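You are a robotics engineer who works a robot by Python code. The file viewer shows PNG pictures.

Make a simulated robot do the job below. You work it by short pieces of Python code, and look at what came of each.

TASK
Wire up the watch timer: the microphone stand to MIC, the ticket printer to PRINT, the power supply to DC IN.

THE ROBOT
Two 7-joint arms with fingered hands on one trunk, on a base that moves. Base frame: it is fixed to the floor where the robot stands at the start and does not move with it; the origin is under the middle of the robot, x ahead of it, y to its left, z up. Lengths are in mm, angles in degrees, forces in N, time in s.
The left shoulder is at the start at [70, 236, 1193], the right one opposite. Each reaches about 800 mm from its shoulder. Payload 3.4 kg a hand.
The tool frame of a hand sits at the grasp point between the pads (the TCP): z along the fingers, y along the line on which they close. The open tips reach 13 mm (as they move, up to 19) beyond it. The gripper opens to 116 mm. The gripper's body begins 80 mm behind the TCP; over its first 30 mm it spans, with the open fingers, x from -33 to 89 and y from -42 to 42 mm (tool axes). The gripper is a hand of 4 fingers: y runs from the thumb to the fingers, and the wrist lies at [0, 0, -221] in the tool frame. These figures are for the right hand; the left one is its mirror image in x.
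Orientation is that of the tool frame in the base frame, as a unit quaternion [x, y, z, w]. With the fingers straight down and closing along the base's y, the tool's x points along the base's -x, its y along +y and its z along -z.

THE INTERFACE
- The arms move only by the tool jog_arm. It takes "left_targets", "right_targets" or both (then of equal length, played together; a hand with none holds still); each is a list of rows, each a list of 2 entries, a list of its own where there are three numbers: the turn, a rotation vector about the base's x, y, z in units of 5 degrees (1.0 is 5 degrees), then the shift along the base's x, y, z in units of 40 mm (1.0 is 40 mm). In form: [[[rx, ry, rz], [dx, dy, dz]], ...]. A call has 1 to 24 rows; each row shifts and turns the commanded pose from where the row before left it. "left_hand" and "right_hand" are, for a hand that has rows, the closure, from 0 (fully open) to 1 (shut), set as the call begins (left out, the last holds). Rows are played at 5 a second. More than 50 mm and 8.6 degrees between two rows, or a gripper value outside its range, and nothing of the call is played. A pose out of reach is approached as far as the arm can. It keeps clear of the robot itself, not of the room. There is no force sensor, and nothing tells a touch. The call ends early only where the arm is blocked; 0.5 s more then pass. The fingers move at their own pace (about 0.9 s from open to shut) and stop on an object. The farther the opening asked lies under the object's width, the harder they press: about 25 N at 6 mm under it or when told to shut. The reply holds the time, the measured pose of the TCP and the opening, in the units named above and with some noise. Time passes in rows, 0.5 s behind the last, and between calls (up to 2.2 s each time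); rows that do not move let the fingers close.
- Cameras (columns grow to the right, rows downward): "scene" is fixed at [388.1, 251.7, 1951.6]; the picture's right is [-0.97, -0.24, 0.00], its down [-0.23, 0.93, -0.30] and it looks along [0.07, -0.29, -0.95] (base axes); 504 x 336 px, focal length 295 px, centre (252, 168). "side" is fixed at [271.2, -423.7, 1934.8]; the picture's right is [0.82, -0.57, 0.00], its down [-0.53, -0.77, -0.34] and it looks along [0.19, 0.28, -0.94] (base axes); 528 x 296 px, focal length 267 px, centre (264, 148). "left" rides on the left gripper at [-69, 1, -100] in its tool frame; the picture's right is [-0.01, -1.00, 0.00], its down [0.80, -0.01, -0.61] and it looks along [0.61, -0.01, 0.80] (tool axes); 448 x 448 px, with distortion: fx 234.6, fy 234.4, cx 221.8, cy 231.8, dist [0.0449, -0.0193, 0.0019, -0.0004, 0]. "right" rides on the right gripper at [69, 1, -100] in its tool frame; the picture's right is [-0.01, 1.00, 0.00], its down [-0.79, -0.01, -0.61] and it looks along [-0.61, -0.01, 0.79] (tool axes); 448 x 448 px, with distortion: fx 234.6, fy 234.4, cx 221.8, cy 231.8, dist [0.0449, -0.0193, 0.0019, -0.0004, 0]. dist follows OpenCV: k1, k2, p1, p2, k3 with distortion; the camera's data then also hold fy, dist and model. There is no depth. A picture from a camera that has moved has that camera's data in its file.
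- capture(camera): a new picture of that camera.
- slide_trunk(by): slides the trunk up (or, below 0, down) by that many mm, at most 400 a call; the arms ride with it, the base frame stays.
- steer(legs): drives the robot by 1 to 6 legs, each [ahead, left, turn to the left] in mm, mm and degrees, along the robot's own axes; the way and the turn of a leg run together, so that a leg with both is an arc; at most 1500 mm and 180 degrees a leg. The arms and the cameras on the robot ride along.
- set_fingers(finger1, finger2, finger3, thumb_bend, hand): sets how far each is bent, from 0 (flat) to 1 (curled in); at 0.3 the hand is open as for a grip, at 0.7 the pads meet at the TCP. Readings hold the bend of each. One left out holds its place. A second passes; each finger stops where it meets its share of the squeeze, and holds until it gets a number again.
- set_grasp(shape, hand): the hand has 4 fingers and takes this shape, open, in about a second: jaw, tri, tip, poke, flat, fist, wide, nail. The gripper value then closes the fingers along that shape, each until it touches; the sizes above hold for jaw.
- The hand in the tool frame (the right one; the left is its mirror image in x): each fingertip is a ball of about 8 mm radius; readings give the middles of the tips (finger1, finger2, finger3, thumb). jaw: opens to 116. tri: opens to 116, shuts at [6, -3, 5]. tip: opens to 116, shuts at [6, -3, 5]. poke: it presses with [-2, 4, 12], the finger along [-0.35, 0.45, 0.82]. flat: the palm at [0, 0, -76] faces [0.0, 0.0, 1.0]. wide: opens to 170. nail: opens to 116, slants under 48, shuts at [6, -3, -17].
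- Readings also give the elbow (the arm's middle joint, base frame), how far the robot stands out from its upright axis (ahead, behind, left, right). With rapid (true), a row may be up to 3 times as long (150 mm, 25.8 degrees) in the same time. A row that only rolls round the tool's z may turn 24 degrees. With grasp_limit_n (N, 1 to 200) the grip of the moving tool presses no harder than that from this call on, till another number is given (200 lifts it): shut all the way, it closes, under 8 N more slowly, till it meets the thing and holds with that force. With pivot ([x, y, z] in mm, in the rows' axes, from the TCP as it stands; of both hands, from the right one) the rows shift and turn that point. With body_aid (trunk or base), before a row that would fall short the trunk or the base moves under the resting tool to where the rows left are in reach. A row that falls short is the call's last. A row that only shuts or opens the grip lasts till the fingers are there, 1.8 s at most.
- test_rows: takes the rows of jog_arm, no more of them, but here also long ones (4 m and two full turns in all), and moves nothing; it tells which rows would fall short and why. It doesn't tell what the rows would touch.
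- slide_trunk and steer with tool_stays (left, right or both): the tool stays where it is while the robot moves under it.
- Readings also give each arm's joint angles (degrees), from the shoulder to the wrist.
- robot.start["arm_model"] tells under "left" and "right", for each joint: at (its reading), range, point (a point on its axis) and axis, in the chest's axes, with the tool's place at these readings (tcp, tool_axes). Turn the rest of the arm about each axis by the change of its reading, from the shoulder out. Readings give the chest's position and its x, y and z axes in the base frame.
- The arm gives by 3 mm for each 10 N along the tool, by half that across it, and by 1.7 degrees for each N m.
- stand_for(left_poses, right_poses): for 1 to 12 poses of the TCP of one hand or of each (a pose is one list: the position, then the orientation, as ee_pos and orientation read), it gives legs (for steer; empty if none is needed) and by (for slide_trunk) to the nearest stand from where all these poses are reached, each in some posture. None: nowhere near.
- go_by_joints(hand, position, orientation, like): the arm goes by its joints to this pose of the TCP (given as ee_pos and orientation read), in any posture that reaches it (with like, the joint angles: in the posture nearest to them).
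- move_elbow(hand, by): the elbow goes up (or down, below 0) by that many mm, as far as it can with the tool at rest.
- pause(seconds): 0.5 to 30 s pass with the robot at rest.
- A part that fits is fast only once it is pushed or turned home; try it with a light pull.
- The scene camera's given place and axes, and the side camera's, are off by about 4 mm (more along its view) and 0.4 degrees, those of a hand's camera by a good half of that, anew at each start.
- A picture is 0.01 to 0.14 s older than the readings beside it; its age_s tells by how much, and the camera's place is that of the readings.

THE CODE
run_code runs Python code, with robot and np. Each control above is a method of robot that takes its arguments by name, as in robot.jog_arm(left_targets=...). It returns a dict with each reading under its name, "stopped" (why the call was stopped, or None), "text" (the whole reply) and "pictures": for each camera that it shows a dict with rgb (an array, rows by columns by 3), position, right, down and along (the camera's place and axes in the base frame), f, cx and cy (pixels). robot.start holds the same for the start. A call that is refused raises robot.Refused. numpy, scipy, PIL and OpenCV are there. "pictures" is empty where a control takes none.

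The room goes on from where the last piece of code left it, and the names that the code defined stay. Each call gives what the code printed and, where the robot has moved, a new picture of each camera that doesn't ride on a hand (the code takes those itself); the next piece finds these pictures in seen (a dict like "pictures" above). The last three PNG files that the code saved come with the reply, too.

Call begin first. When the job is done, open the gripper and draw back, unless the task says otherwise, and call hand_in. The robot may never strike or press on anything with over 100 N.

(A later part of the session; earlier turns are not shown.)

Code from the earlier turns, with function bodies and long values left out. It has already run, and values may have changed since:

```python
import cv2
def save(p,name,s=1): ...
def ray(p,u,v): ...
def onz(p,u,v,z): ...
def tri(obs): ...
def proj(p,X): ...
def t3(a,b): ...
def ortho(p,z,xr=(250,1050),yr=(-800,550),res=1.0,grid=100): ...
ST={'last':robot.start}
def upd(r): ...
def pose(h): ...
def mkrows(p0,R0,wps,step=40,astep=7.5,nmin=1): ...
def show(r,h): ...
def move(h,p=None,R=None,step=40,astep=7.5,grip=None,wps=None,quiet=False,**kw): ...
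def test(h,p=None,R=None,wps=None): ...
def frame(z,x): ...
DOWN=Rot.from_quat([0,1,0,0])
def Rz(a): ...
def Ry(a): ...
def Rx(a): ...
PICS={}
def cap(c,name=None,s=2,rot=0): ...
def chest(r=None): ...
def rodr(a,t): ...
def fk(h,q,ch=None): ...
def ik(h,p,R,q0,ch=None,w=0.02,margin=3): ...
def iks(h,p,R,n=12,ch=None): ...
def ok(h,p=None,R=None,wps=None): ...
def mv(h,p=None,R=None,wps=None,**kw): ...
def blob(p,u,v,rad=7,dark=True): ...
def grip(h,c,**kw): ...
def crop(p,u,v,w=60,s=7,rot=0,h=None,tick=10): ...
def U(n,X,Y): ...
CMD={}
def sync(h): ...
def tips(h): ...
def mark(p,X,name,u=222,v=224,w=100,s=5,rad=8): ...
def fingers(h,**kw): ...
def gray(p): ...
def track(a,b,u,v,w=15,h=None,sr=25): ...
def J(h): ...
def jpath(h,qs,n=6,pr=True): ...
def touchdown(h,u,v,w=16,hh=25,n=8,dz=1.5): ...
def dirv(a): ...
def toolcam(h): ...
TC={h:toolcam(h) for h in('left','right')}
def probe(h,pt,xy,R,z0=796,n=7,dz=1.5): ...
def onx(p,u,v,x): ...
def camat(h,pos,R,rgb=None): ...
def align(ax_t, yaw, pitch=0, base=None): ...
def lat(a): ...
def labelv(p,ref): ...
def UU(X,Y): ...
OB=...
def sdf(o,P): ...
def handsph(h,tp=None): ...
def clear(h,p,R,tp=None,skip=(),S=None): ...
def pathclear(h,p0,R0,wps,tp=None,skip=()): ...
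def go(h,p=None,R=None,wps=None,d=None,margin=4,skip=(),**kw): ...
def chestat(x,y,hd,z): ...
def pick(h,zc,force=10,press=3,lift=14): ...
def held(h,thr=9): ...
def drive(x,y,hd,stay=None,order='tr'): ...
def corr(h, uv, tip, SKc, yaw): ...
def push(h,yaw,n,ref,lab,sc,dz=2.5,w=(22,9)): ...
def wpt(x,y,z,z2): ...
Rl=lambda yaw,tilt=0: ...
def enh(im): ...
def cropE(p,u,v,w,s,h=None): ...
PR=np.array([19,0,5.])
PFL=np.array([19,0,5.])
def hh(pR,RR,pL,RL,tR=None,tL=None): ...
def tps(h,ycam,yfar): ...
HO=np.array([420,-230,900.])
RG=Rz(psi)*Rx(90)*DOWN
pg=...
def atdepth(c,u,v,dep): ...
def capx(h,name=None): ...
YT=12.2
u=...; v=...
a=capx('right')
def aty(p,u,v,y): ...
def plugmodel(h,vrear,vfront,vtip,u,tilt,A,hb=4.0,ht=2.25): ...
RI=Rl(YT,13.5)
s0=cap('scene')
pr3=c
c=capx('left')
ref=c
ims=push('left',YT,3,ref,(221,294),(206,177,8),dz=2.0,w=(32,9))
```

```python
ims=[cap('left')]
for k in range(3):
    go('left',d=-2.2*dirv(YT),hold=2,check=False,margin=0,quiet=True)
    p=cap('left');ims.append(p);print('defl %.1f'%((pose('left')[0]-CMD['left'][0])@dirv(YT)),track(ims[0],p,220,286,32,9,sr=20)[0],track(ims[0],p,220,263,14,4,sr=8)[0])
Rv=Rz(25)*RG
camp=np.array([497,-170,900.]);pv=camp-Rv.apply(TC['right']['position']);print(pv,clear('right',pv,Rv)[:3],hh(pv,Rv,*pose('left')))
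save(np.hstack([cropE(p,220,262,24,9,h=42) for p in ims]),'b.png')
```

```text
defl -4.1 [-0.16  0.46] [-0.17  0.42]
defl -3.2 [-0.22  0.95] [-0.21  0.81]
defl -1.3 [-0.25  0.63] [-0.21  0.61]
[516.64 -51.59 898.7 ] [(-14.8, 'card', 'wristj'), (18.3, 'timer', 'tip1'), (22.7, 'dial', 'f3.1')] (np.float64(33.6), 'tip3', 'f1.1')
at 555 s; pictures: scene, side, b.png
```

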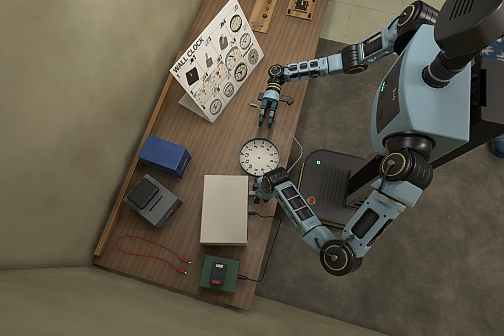

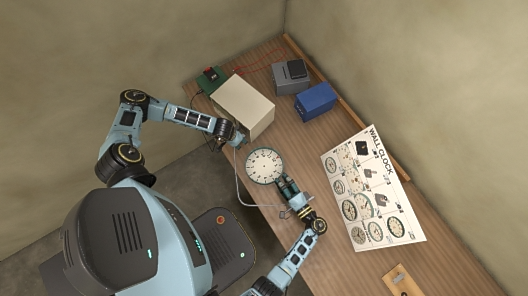

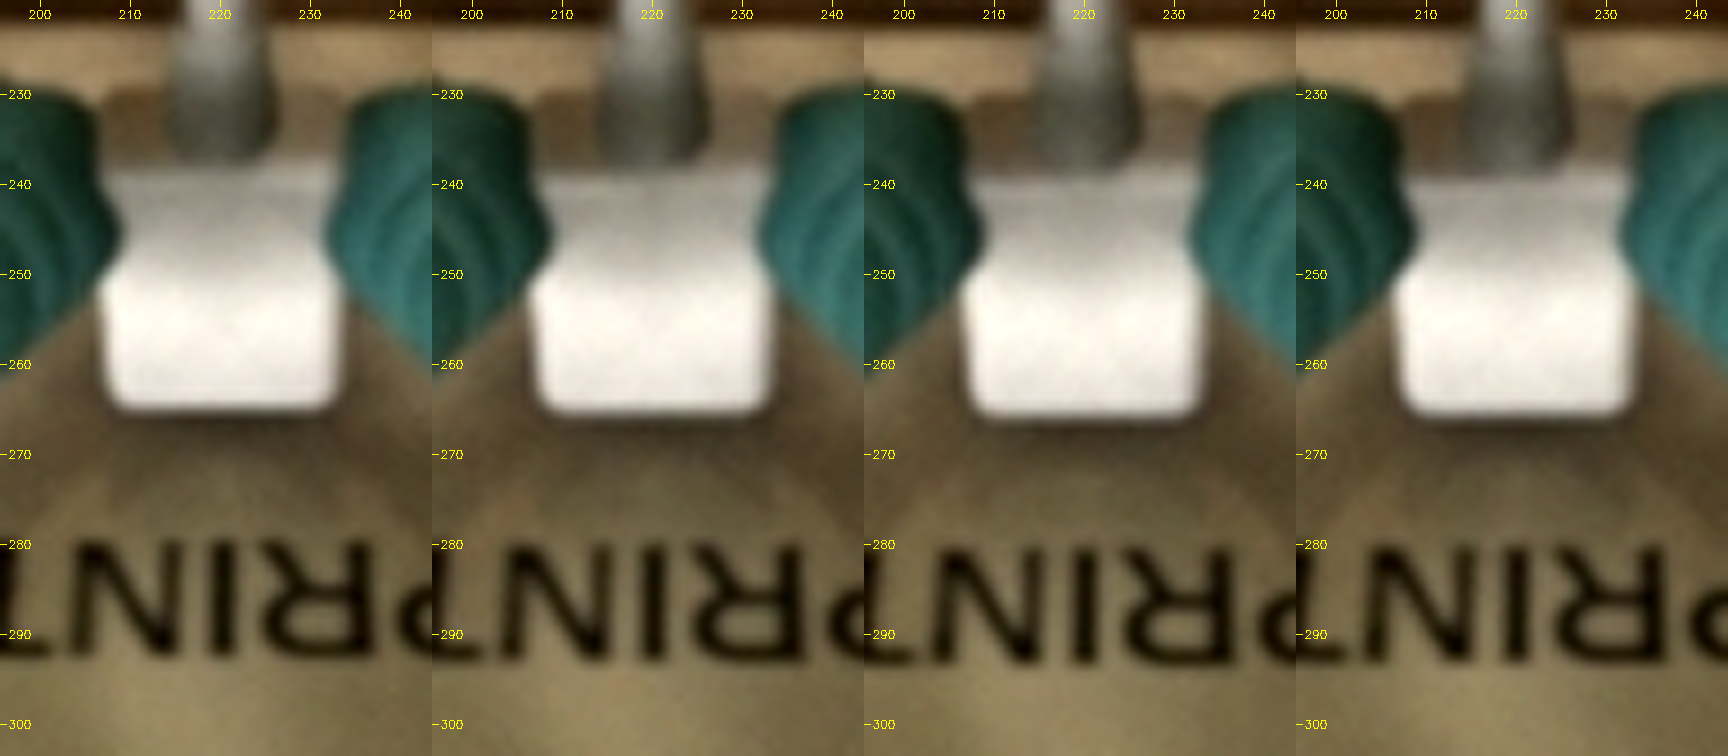

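```python
go('left',d=1.2*dirv(YT),hold=1,check=False,margin=0,quiet=True)
grip('left',0.76,grasp_limit_n=200)
c0=cap('left')
p0=CMD['left'][0]
go('left',wps=[(p0-5*dirv(YT)+[0,0,6],RI),(p0-18*dirv(YT)+[0,0,45],RI)],step=10,margin=0)
c1=cap('left')
go('left',[370,-20,960],Rl(10,13.5),step=30)
Rv=Rz(YT+90)*DOWN
camp=np.array([467,13,945.])-165*lat(YT);pv=camp-Rv.apply(TC['right']['position']);print(pv,clear('right',pv,Rv,tps('right',45,45))[:3],hh(pv,Rv,*pose('left'),tR=tps('right',45,45)))
save(np.hstack([c0['rgb'],c1['rgb']]),'a.png',2)
```

```text
left grip 0.76 gap 28.5 [0.6, 0.6, 0.6, 0.6] [[-18.8, 22.0, 3.6], [18.2, 23.0, 4.8], [19.7, -21.9, 5.5], [-19.1, -21.4, 5.4]]
left t 558.5 cmd [412.88  -2.08 867.1 ] meas-cmd [-1.58  0.98 -2.6 ] rot [-0.3   0.08  0.01] gap 27.6 J [  33.   68.  -61.  121. -132.   73.  156.] elb [ 151.  202. 1152.]
left t 559.9 cmd [370. -20. 960.] meas-cmd [-1.5 -0.3 -2.4] rot [-0.28 -0.13  0.25] gap 27.6 J [  37.   76.  -54.  139. -122.   83.  161.] elb [ 135.  218. 1192.]
[488.8  -81.69 845.99] [(20.0, 'dial', 'tip0'), (26.4, 'timer', 'palm'), (53.0, 'table', 'tip0')] (np.float64(48.3), 'palm', 'f1.2')
at 560 s; pictures: scene, side, a.png
```

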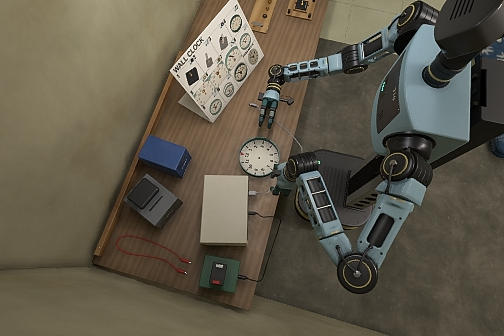

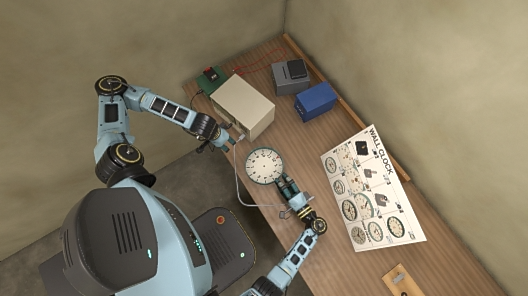

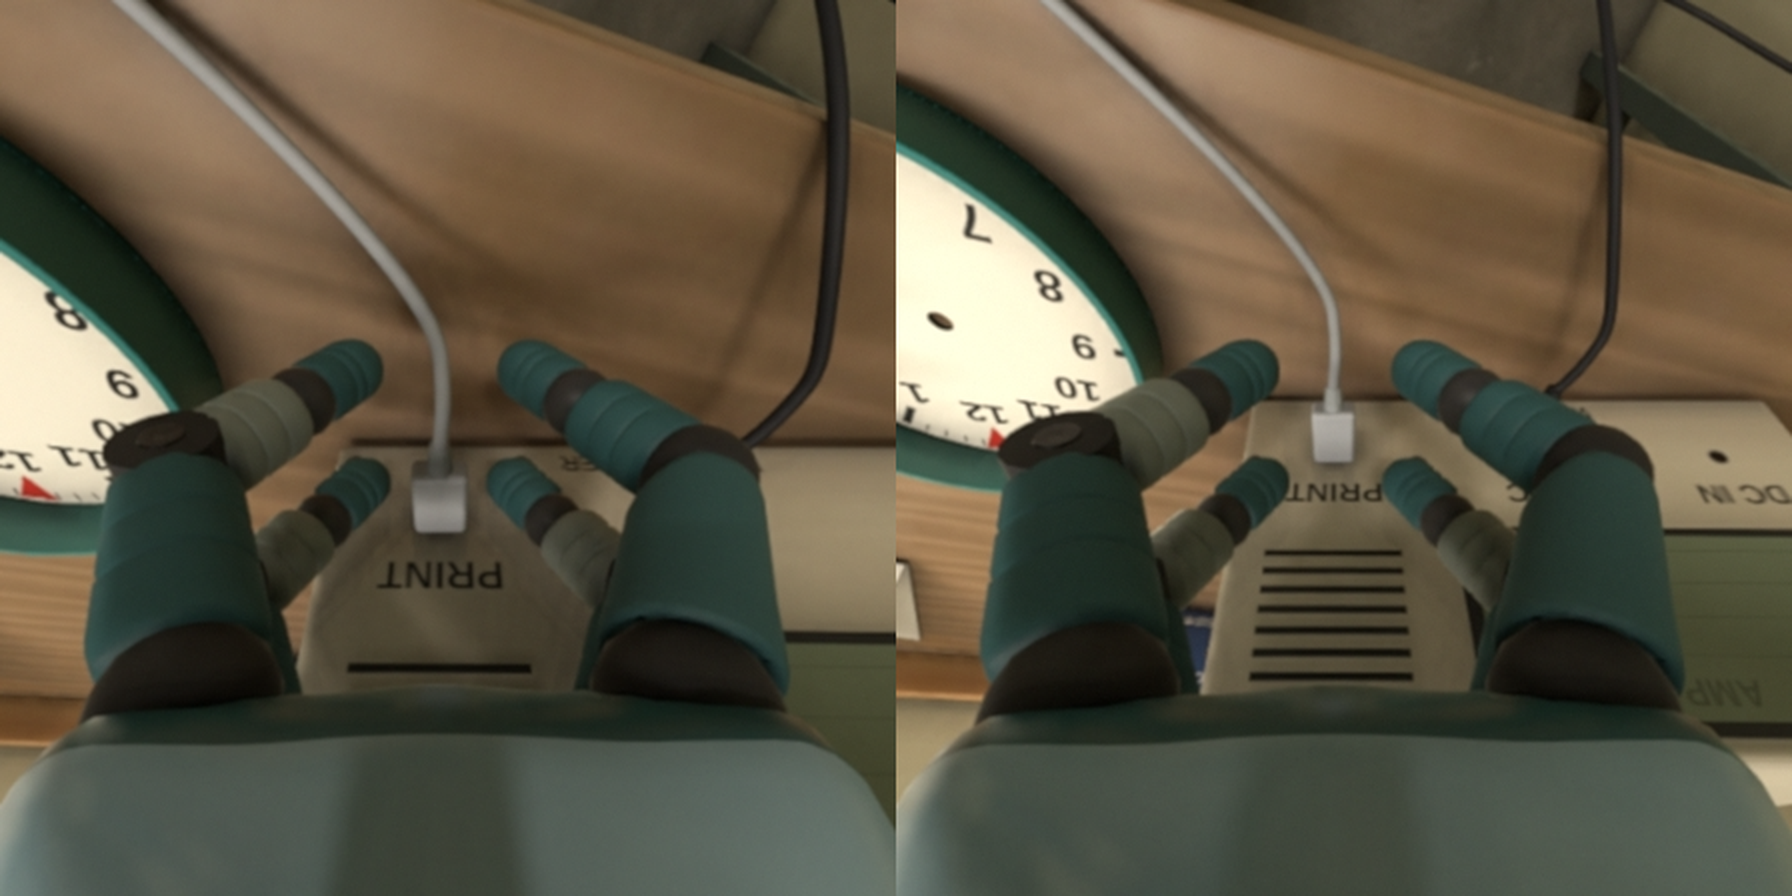

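```python
pv=pv-4*dirv(YT)+[0,0,4]
go('right',wps=[([470,-250,930],Rz(45)*Rx(45)*DOWN),([480,-190,920],Rz(90)*DOWN),(pv,Rv)],step=30,grip=0.35,hold=1)
a=capx('right','prside')
u,v=proj(a,[467,13,820])[0];print(u,v)
save(np.hstack([cv2.resize(a['rgb'],(896,896),interpolation=cv2.INTER_CUBIC),cropE(a,u+10,v,32,14)]),'b.png')
```

```text
Traceback (most recent call last):
  File "code122", line 2, in <module>
    go('right',wps=[([470,-250,930],Rz(45)*Rx(45)*DOWN),([480,-190,920],Rz(90)*DOWN),(pv,Rv)],step=30,grip=0.35,hold=1)
    ~~^^^^^^^^^^^^^^^^^^^^^^^^^^^^^^^^^^^^^^^^^^^^^^^^^^^^^^^^^^^^^^^^^^^^^^^^^^^^^^^^^^^^^^^^^^^^^^^^^^^^^^^^^^^^^^^^^
  File "code71", line 64, in go
    if min(cs)[0]<margin or ct[0]<-5: raise RuntimeError('clearance %s %s'%(min(cs),ct))
                                      ^^^^^^^^^^^^^^^^^^^^^^^^^^^^^^^^^^^^^^^^^^^^^^^^^^
RuntimeError: clearance (-27.6, 'card', 'wristj') (56.4, 'table', 'tip0')
at 560 s; pictures: none, as the robot has not moved
```

```python
go('right',wps=[([455,-255,915],Rz(10)*Rx(45)*DOWN),([465,-230,910],Rz(45)*DOWN),([480,-170,900],Rz(90)*DOWN),(pv,Rv)],step=30,grip=0.35,hold=1)
a=capx('right','prside')
u,v=proj(a,[467,13,820])[0];print(u,v)
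save(np.hstack([cv2.resize(a['rgb'],(896,896),interpolation=cv2.INTER_CUBIC),cropE(a,u+10,v,32,14)]),'b.png')
```

```text
Traceback (most recent call last):
  File "code123", line 1, in <module>
    go('right',wps=[([455,-255,915],Rz(10)*Rx(45)*DOWN),([465,-230,910],Rz(45)*DOWN),([480,-170,900],Rz(90)*DOWN),(pv,Rv)],step=30,grip=0.35,hold=1)
    ~~^^^^^^^^^^^^^^^^^^^^^^^^^^^^^^^^^^^^^^^^^^^^^^^^^^^^^^^^^^^^^^^^^^^^^^^^^^^^^^^^^^^^^^^^^^^^^^^^^^^^^^^^^^^^^^^^^^^^^^^^^^^^^^^^^^^^^^^^^^^^^^
  File "code71", line 65, in go
    return _go(h,wps=wps,**kw)
  File "code25", line 12, in go
    raise RuntimeError(t['text'].split('\n')[0])
RuntimeError: right hand would fall short: row 4 (row 4: the arm is stretched; short by 79.0 mm and 9.0 degrees; no clear posture reaches the last pose from here; it does with the base 71.0 mm ahead and 71.0 to the left; it does with the tool turned by [25.0, -16.0, 0.0] degrees about the base axes; with body_aid the robot looks for a place from which the rows are in reach)
at 560 s; pictures: scene, side
```

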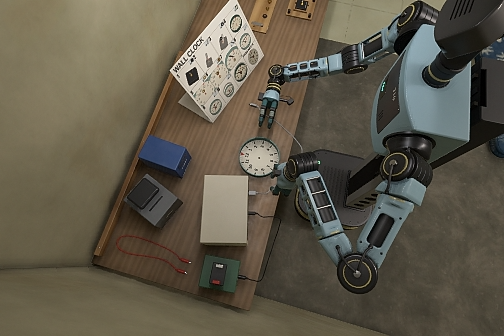

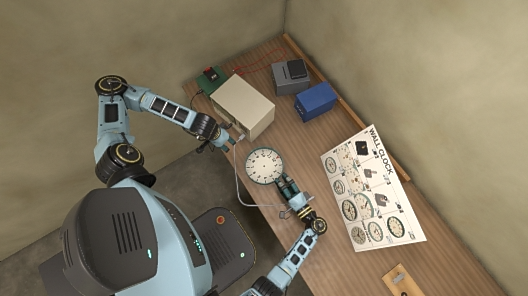

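```python
go('right',wps=[([455,-265,925],Rz(10)*Rx(45)*DOWN),([465,-290,930],Rz(45)*DOWN),([480,-330,920],Rz(90)*DOWN)],step=30,grip=0.7,hold=1)
a=capx('right','u2a');s=cap('side');
save(a['rgb'],'a.png',2)
save(ortho(s,785,(250,750),(-700,150),0.7,50),'b.png')
```

```text
right t 565.1 cmd [ 480. -330.  920.] meas-cmd [1.  1.9 1.3] rot [-0.16  0.   -0.08] gap 34.2 J [  62.   20.  -73.   87. -117.   94.   62.] elb [ 310. -584. 1131.]
at 565 s; pictures: scene, side, a.png, b.png
```

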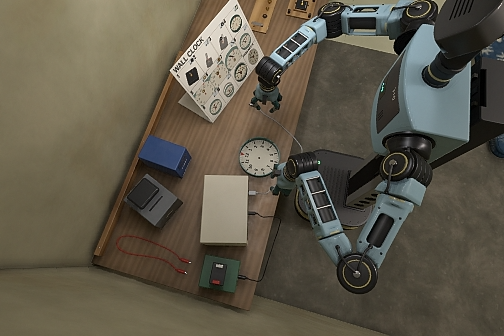

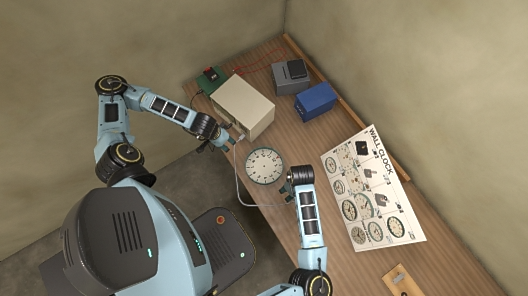

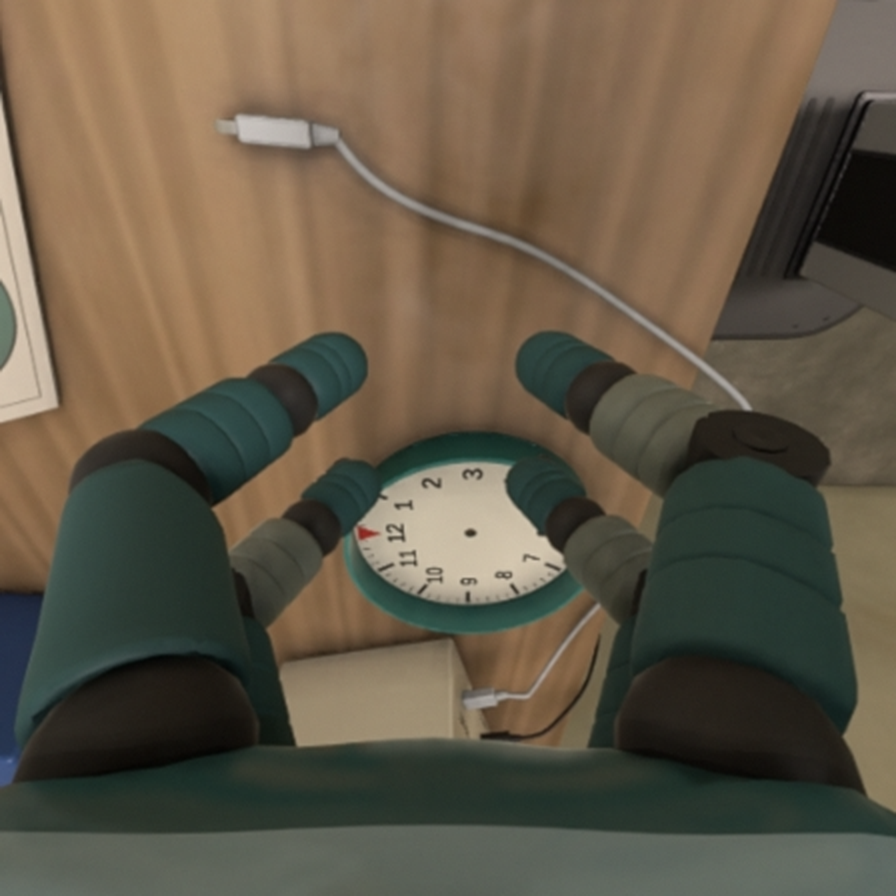

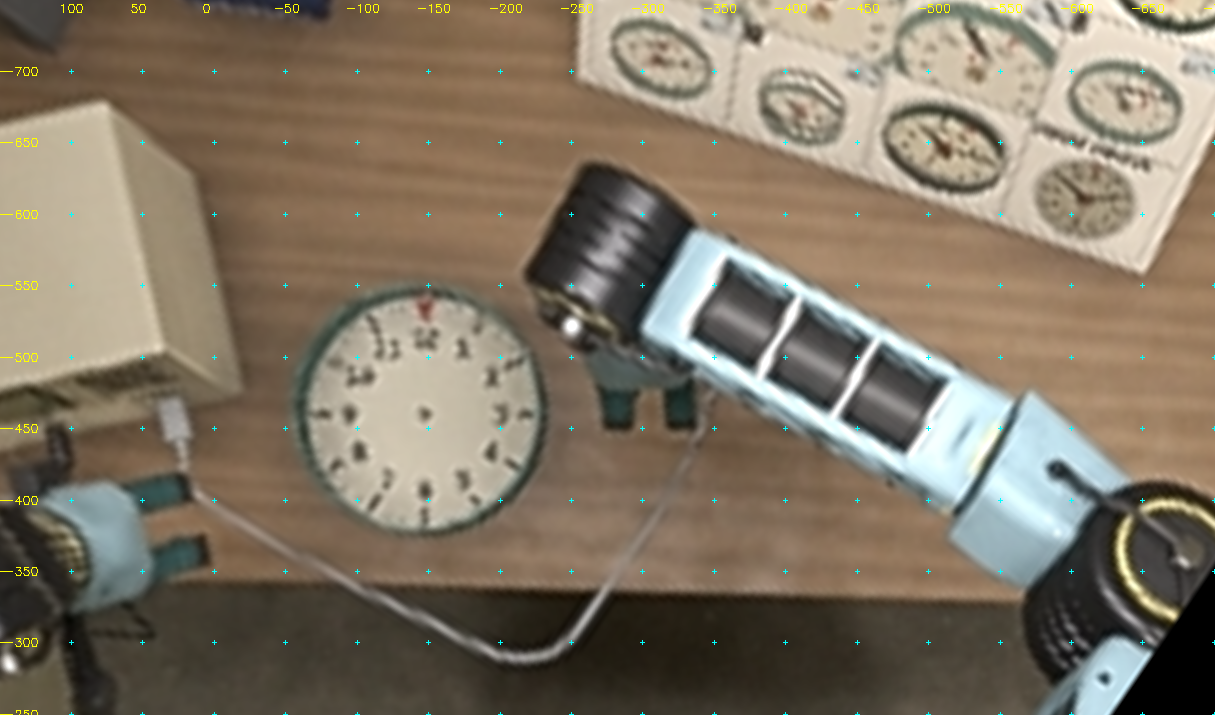

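```python
OB['card']={'c':[728,-489],'yaw':-19,'h':[112,214],'z':(781,1080)}
a=PICS['u2a']
for uv in [(119,64.5),(156,66.5),(109,63.5),(169,68)]:print(onz(a,*uv,793))
print('card corner',onz(a,29,204,781),onz(a,0,45,781))
save(cropE(a,140,66,40,10,h=25),'a.png')
go('right',wps=[([520,-370,900],Rz(45)*DOWN),([560,-385,860],DOWN)],step=30,hold=2)
b=capx('right','u2b')
save(b['rgb'],'b.png',2)
```

```text
[ 560.44 -386.75  793.  ]
[ 531.92 -385.38  793.  ]
[ 567.99 -387.4   793.  ]
[ 521.9  -384.38  793.  ]
card corner [ 704.03 -255.7   781.  ] [ 654.65 -399.86  781.  ]
right t 568.3 cmd [ 560. -385.  860.] meas-cmd [1.8 2.1 0.7] rot [0.   0.11 0.  ] gap 34.2 J [  56.   14.  -62.   59. -127.   88.  128.] elb [ 305. -554. 1114.]
at 568 s; pictures: scene, side, a.png, b.png
```

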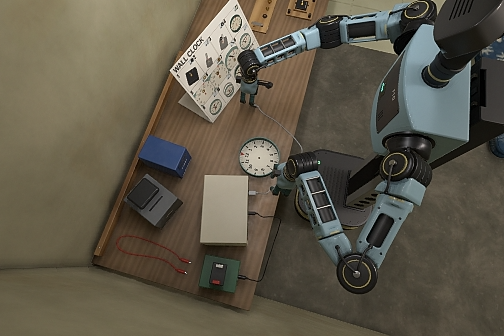

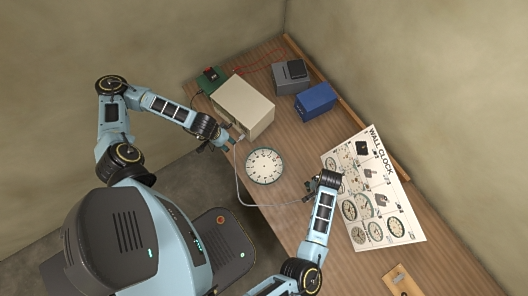

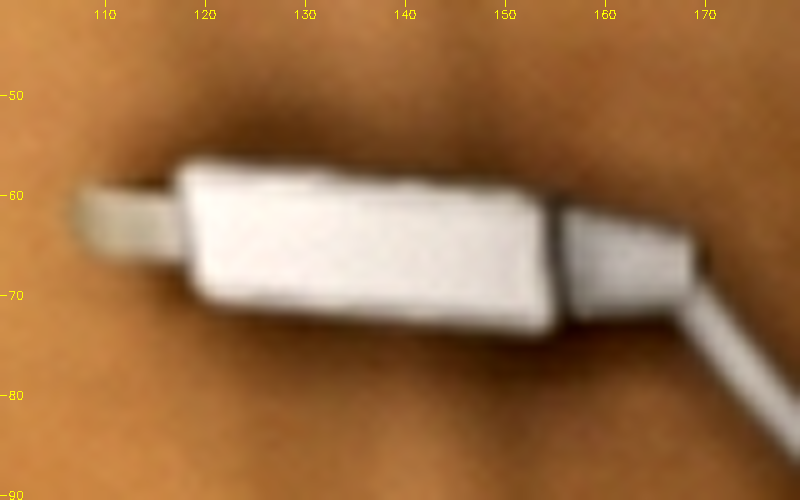

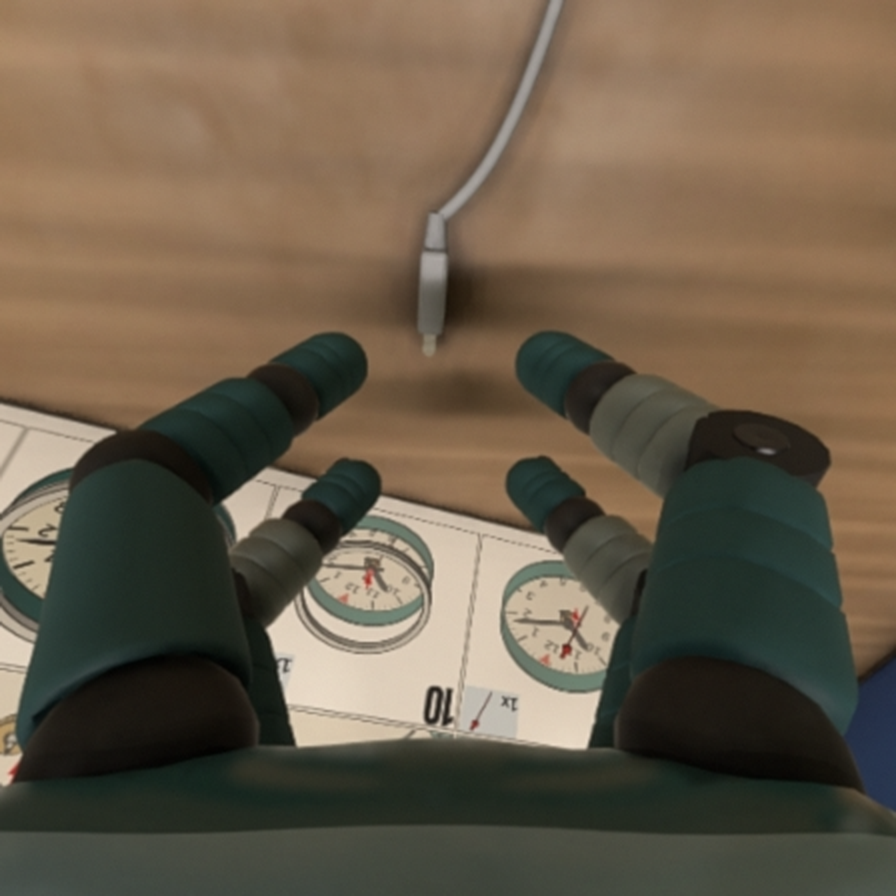

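```python
b=PICS['u2b']
f=onz(b,215.3,167,797);rr=onz(b,217.3,125.5,797);print(f,rr)
yw=np.degrees(np.arctan2(*(f-rr)[[1,0]]));print(yw)
Rp=Rz(-2.7)*DOWN
g=np.array([560.0,-387.0,789])-5*dirv(-2.7)
pp=g-Rp.apply(PR);off=pose('right')[0]-CMD['right'][0];pp[:2]-=off[:2]*0.7;print(pp,clear('right',pp,Rp)[:3])
go('right',[pp[0],pp[1],812],Rp,step=15,grip=0.8,hold=2)
c0=capx('right')
go('right',[pp[0],pp[1],796],Rp,step=6,hold=2,check=False)
c1=capx('right')
save(np.hstack([cropE(c0,222,180,45,8,h=55),cropE(c1,222,180,45,8,h=55)]),'a.png')
```

```text
[ 557.7  -388.08  797.  ] [ 530.16 -386.06  797.  ]
-4.185834491988478
[ 572.72 -389.13  794.  ] [(0.9, 'table', 'tip1'), (9.3, 'card', 'wristj'), (107.2, 'dial', 'f0.1')]
right t 569.6 cmd [ 572.72 -389.13  812.  ] meas-cmd [ 0.48  0.43 -1.9 ] rot [0.12 0.34 0.06] gap 23.3 J [  56.    7.  -63.   42. -128.   79.  124.] elb [ 309. -523. 1111.]
right t 570.6 cmd [ 572.72 -389.13  796.  ] meas-cmd [1.78 1.43 0.3 ] rot [0.12 0.23 0.06] gap 23.3 J [  56.    4.  -63.   36. -128.   76.  121.] elb [ 307. -509. 1109.]
at 571 s; pictures: scene, side, a.png
```

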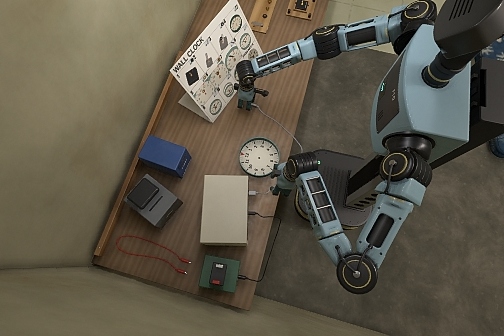

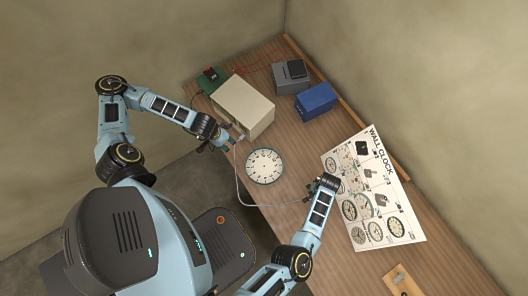

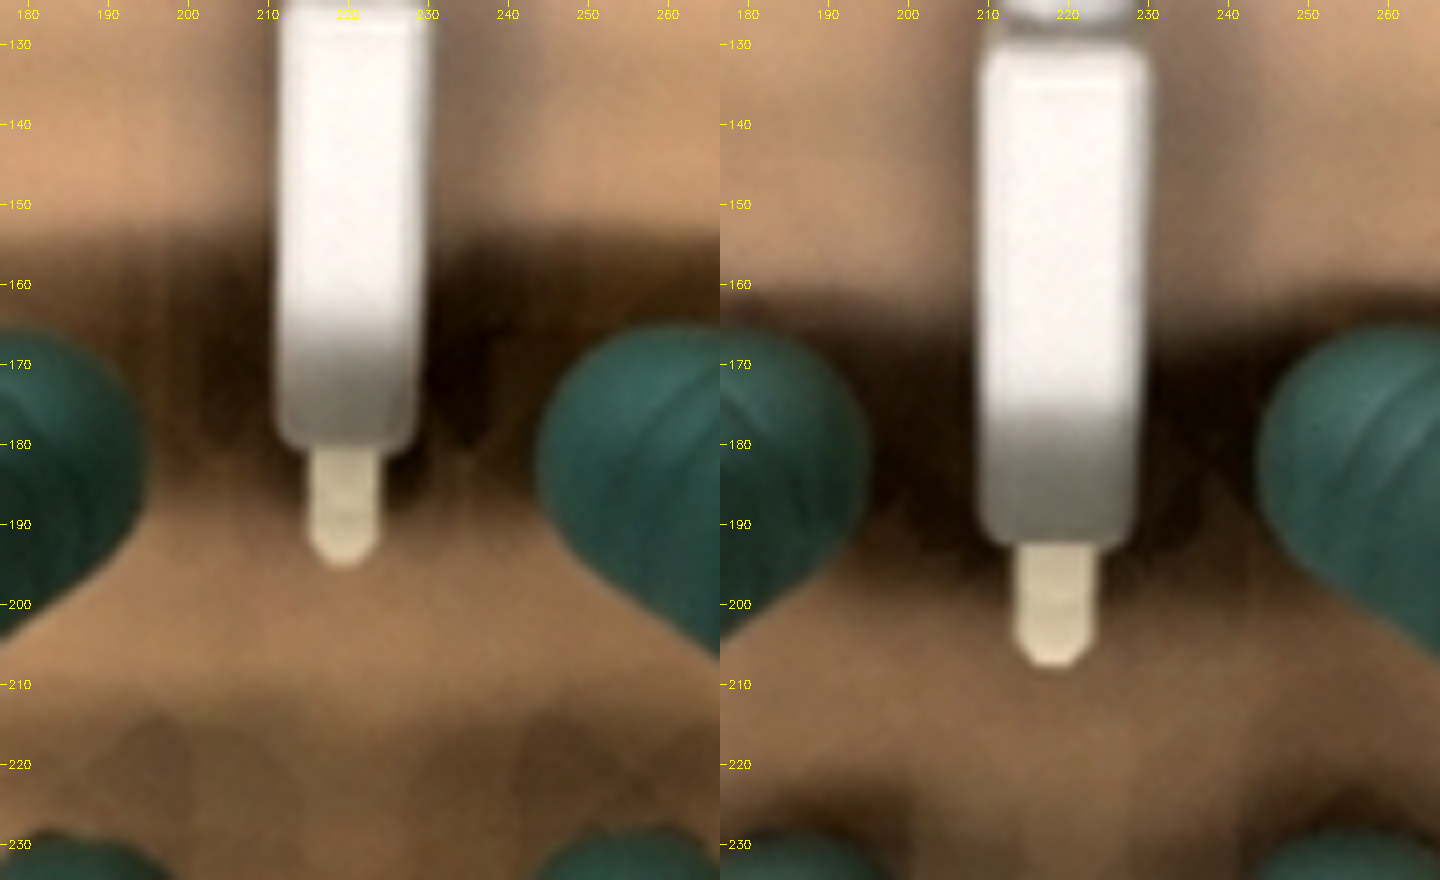

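```python
go('right',d=[-2,-0.2,-2],step=3,hold=2,check=False)
c0=capx('right')
grip('right',1.0,grasp_limit_n=15);r=upd(robot.pause(seconds=0.5));print(r['right_fingertips'])
c1=capx('right')
go('right',d=[0,0,25],step=6,hold=2,check=False);print(ST['last']['right_fingertips'])
c2=capx('right')
save(np.hstack([cropE(c,222,165,35,7,h=70) for c in(c0,c1,c2)]),'b.png')
```

```text
right t 571.4 cmd [ 570.72 -389.33  794.  ] meas-cmd [ 2.78  2.63 -0.1 ] rot [0.12 0.23 0.06] gap 23.4 J [  56.    4.  -63.   36. -128.   75.  122.] elb [ 306. -509. 1110.]
right grip 1.0 gap 5.9 [0.67, 0.68, 0.68, 0.69] [[18.7, 11.7, 5.3], [-18.9, 12.1, 3.5], [-18.9, -12.8, 4.1], [18.8, -11.5, 4.7]]
[[18.4, 14.1, 5.3], [-19.2, 7.7, 5.2], [-19.5, -7.3, 5.6], [18.9, -10.6, 4.1]]
right t 574.4 cmd [ 570.72 -389.33  819.  ] meas-cmd [ 1.48 -0.57 -1.2 ] rot [0.01 0.23 0.06] gap 4.9 J [  56.    8.  -63.   45. -128.   80.  125.] elb [ 304. -528. 1110.]
[[18.2, 9.9, 3.5], [-18.7, 5.1, 3.1], [-19.6, -5.7, 2.9], [19.6, -9.6, 4.6]]
at 574 s; pictures: scene, side, b.png
```

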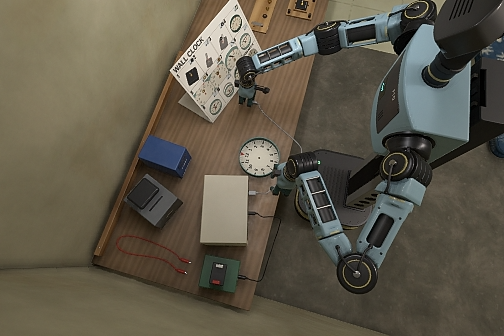

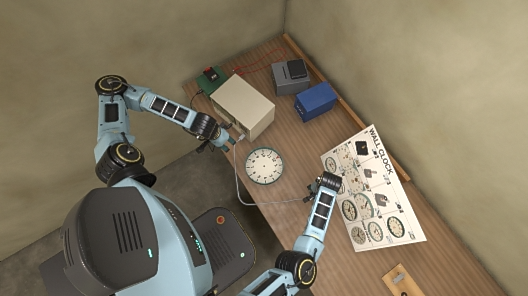

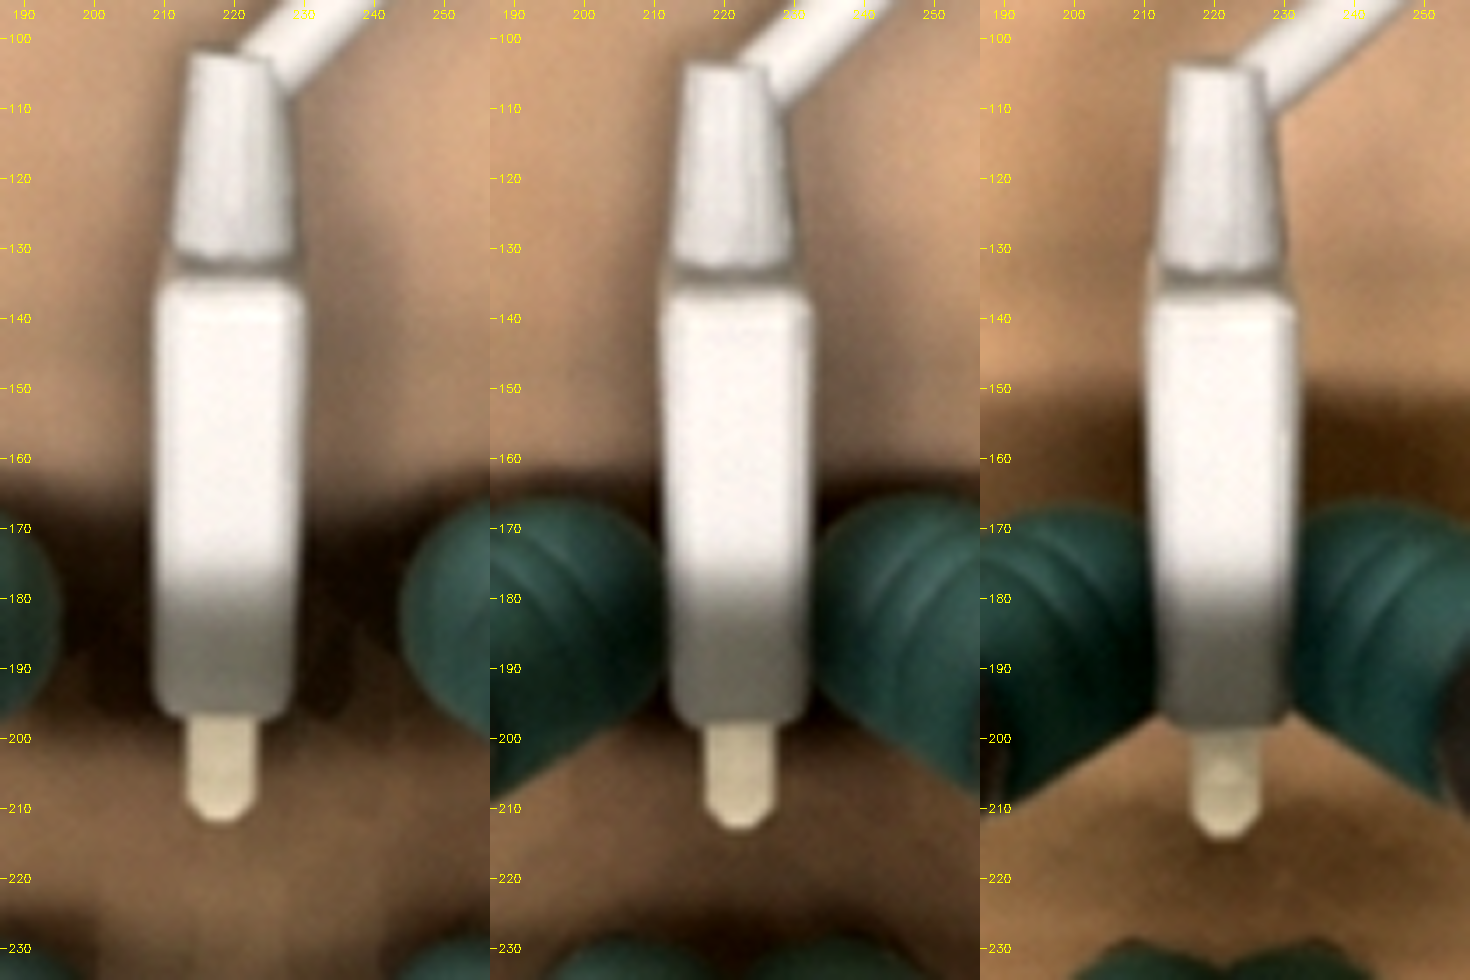

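```python
go('right',wps=[([520,-350,890],DOWN),([475,-280,900],Rx(45)*DOWN),(pg,RG)],step=25,astep=7,hold=1)
print(ST['last']['right_fingertips'])
RL=Rl(0,15);pl=HO-RL.apply(PFL);p1=pl+[-10,8,55]
p0=CMD['left'][0]
print([hh(*CMD['right'],p0*(1-f)+p1*f,RL)[0] for f in np.linspace(0,1,6)])
go('left',p1,RL,step=30,hold=2)
b=capx('right','hb2');c=capx('left','hb2l')
save(np.hstack([b['rgb'],c['rgb']]),'a.png',2)
save(ortho(c,904.5,(370,470),(-270,-190),0.125,10),'c.png')
```

```text
right t 578.6 cmd [ 457. -235.  900.] meas-cmd [0.9 0.3 1.8] rot [0.32 0.   0.  ] gap 5.1 J [ 18.   9. -27.  62. -68.  71.  74.] elb [ 182. -544. 1007.]
[[18.2, 9.9, 3.5], [-18.7, 5.1, 3.1], [-19.6, -5.7, 2.9], [19.0, -8.8, 3.2]]
[np.float64(172.1), np.float64(138.3), np.float64(107.4), np.float64(73.9), np.float64(45.8), np.float64(18.0)]
left t 580.7 cmd [ 390.35 -222.    954.91] meas-cmd [-0.35 -1.4  -2.01] rot [0.11 0.41 0.01] gap 27.6 J [  50.   29.  -70.  122. -136.  104.  169.] elb [ 269.   64. 1096.]
at 581 s; pictures: scene, side, a.png, c.png
```

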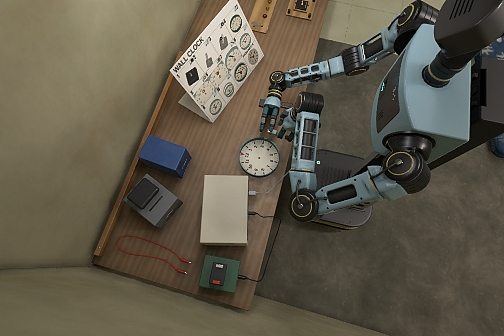

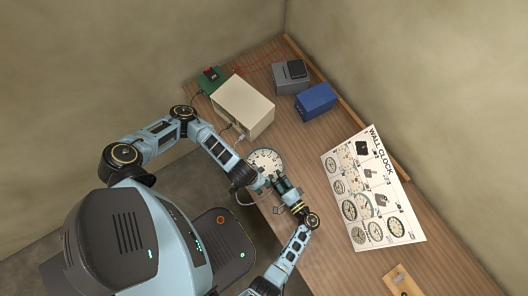

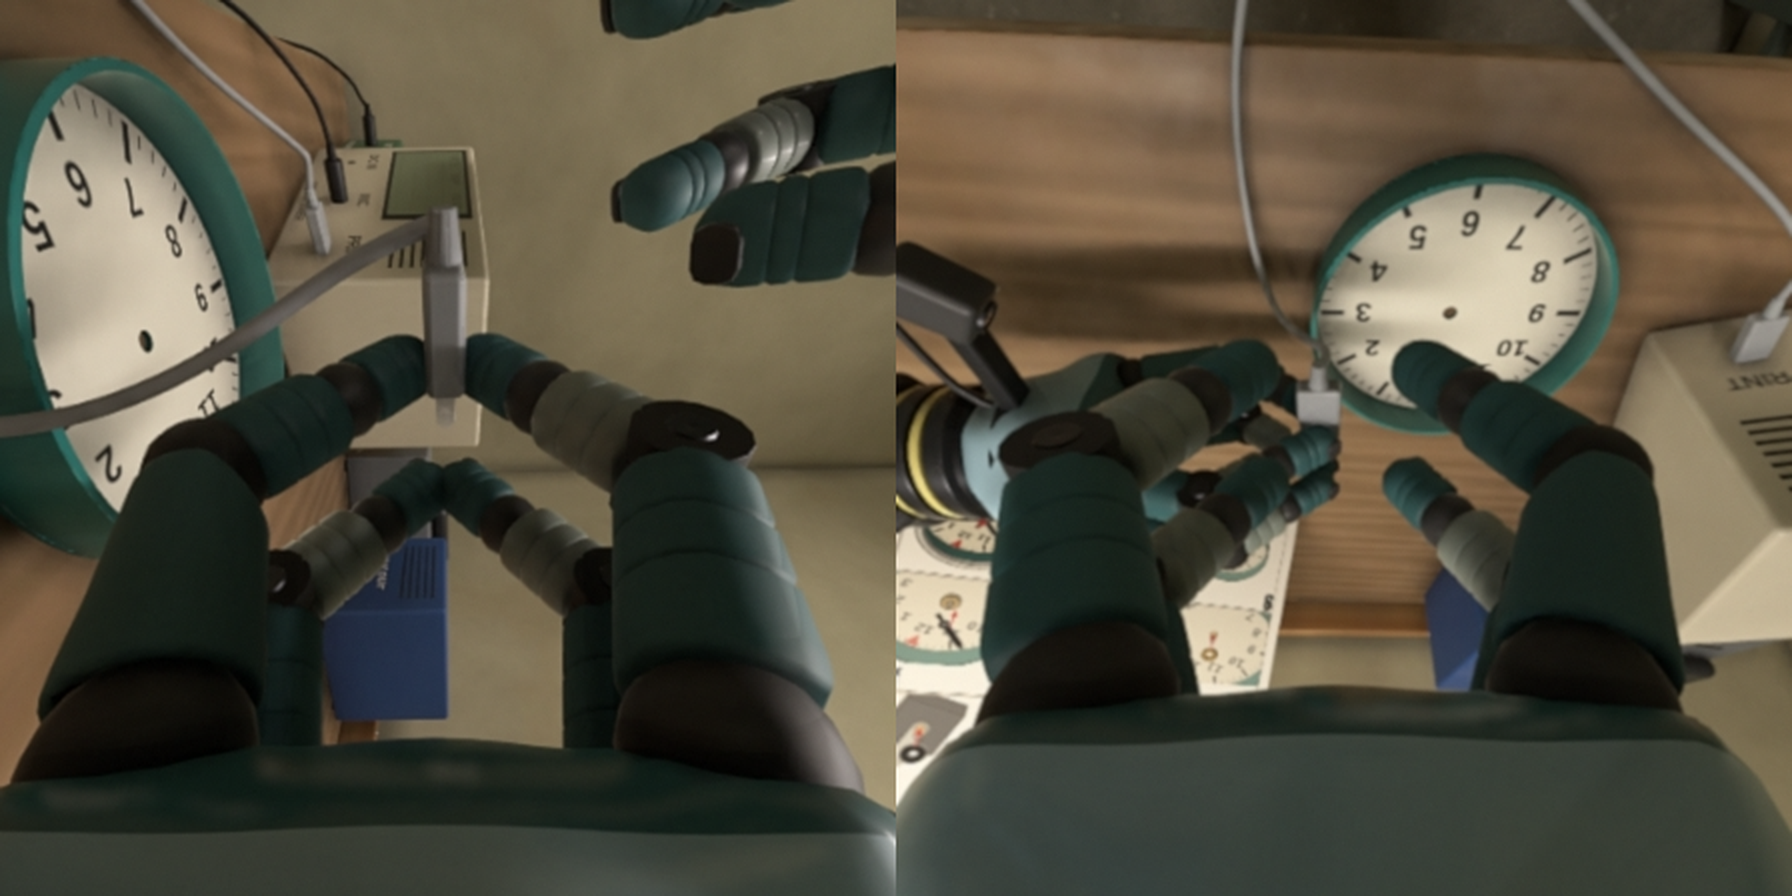

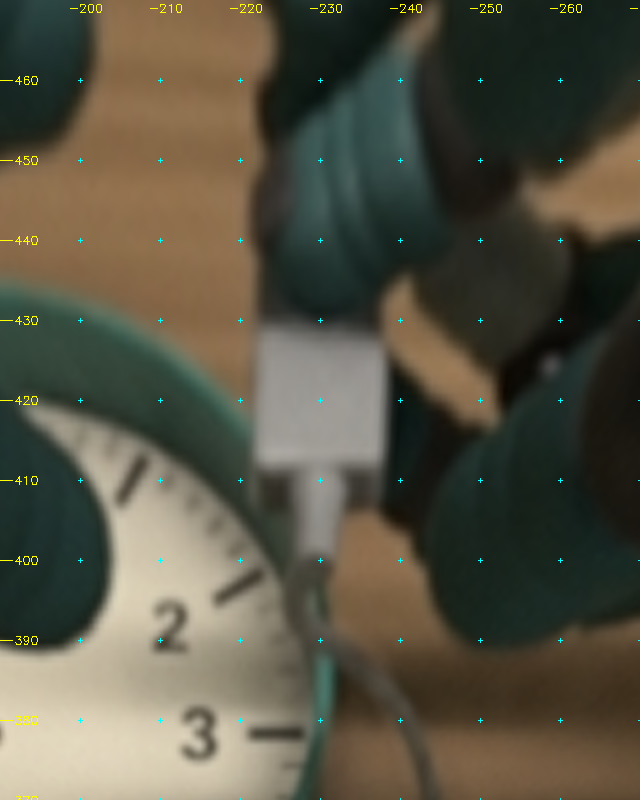

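```python
RL=Rl(-1,15)
pl=np.array([403.2,-230.5,903.8])
go('left',wps=[(pl+[-10,0,46],RL),(pl+[-10,0,18],RL),(pl+[-6,0,2],RL),(pl,RL)],step=8,hold=2)
grip('left',0.82,grasp_limit_n=200)
b=capx('right');c=capx('left')
print(hh(*pose('right'),*pose('left')))
save(np.hstack([cropE(b,222,160,70,6),cropE(c,220,225,70,6)]),'b.png')
r=ST['last'];tl=pose('left')[0]+pose('left')[1].apply(np.array(r['left_fingertips']));print(tl, proj(b,tl))
```

```text
left t 583.4 cmd [ 403.2 -230.5  903.8] meas-cmd [-1.2  0.3 -2.2] rot [-0.09  0.52 -0.05] gap 27.6 J [  47.   28.  -74.  116. -142.   96.  166.] elb [ 261.   64. 1085.]
left grip 0.82 gap 21.0 [0.63, 0.62, 0.62, 0.62] [[-18.3, 17.9, 5.4], [19.2, 18.8, 5.3], [19.1, -18.9, 5.0], [-19.2, -17.8, 4.3]]
(np.float64(4.1), 'f0.0', 'f1.1')
[[ 384.81 -247.91  890.53]
 [ 421.07 -249.46  900.  ]
 [ 421.59 -211.77  900.2 ]
 [ 384.31 -212.2   891.31]] [[179.81  27.94]
 [217.13 159.46]
 [218.44 132.8 ]
 [193.97  32.94]]
at 585 s; pictures: scene, side, b.png
```

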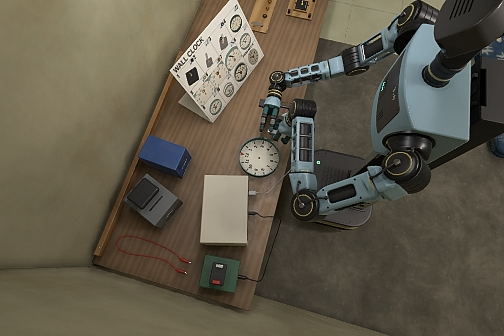

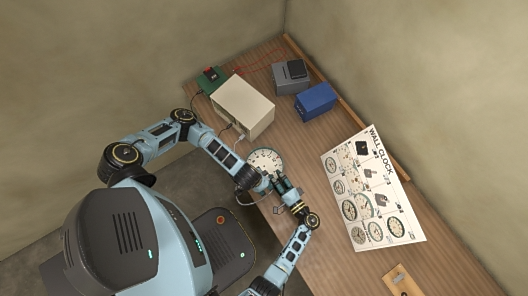

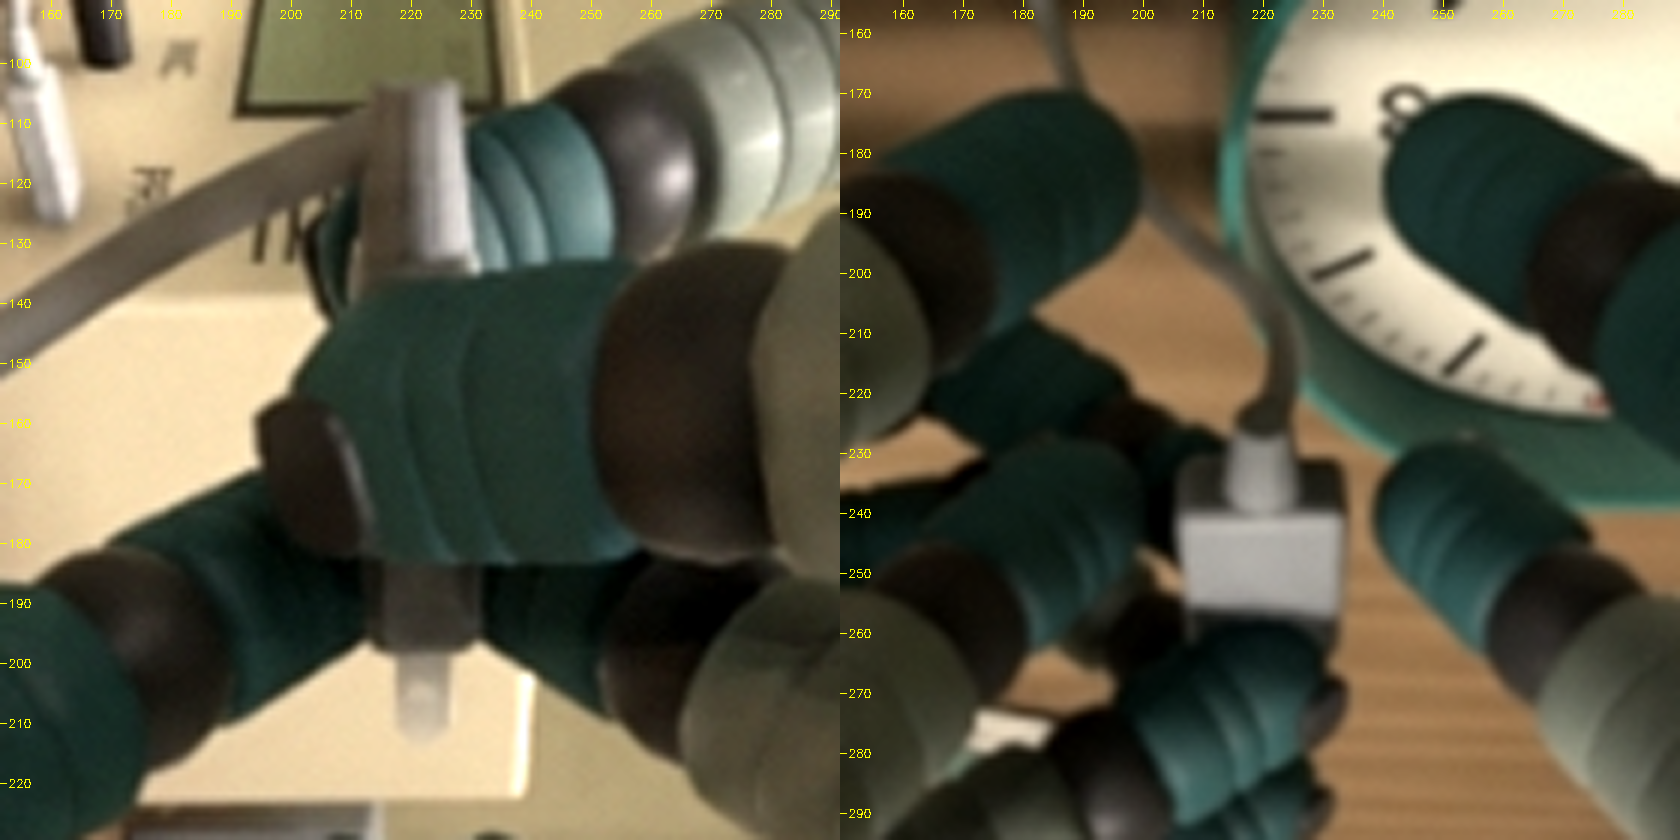

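```python
grip('left',1.0,grasp_limit_n=15);r=upd(robot.pause(seconds=0.7));print(r['left_fingertips'],r['right_fingertips'])
c0=capx('left')
t=np.array(r['left_fingertips'])
assert 25<t[1,1]-t[2,1]<33
grip('right',0.83,grasp_limit_n=200)
p0=CMD['right'][0]
go('right',wps=[(p0+[4,-4,0],RG),(p0+[10,-30,0],RG)],step=8,hold=1)
b=capx('right','hb6');c=capx('left','hb6l')
print(ST['last']['left_fingertips'])
save(np.hstack([cropE(b,222,130,40,6,h=70),cropE(c0,220,235,40,6,h=70),cropE(c,220,235,40,6,h=70)]),'a.png')
save(cropE(c,220,255,25,16),'c.png')
```

```text
left grip 1.0 gap 4.7 [0.72, 0.66, 0.66, 0.73] [[-19.6, 4.8, 3.3], [19.0, 14.1, 4.3], [19.8, -14.3, 3.9], [-19.8, -6.3, 2.3]]
[[-19.6, 4.8, 3.3], [19.0, 14.1, 4.3], [19.8, -14.3, 3.9], [-19.8, -6.3, 2.3]] [[18.2, 9.9, 3.5], [-18.7, 5.1, 3.1], [-19.6, -5.7, 2.9], [19.0, -8.8, 3.2]]
right grip 0.83 gap 18.6 [0.63, 0.63, 0.64, 0.64] [[19.4, 17.8, 4.3], [-19.3, 18.1, 4.3], [-18.7, -17.0, 4.7], [19.2, -17.8, 4.7]]
right t 590.0 cmd [ 467. -265.  900.] meas-cmd [ 1.3 -1.9 -0.7] rot [0.32 0.08 0.08] gap 18.6 J [ 20.  12. -26.  60. -66.  74.  73.] elb [ 187. -558. 1008.]
[[-19.6, 4.8, 3.3], [19.0, 14.1, 4.3], [19.8, -14.3, 3.9], [-19.8, -6.3, 2.3]]
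at 590 s; pictures: scene, side, a.png, c.png
```

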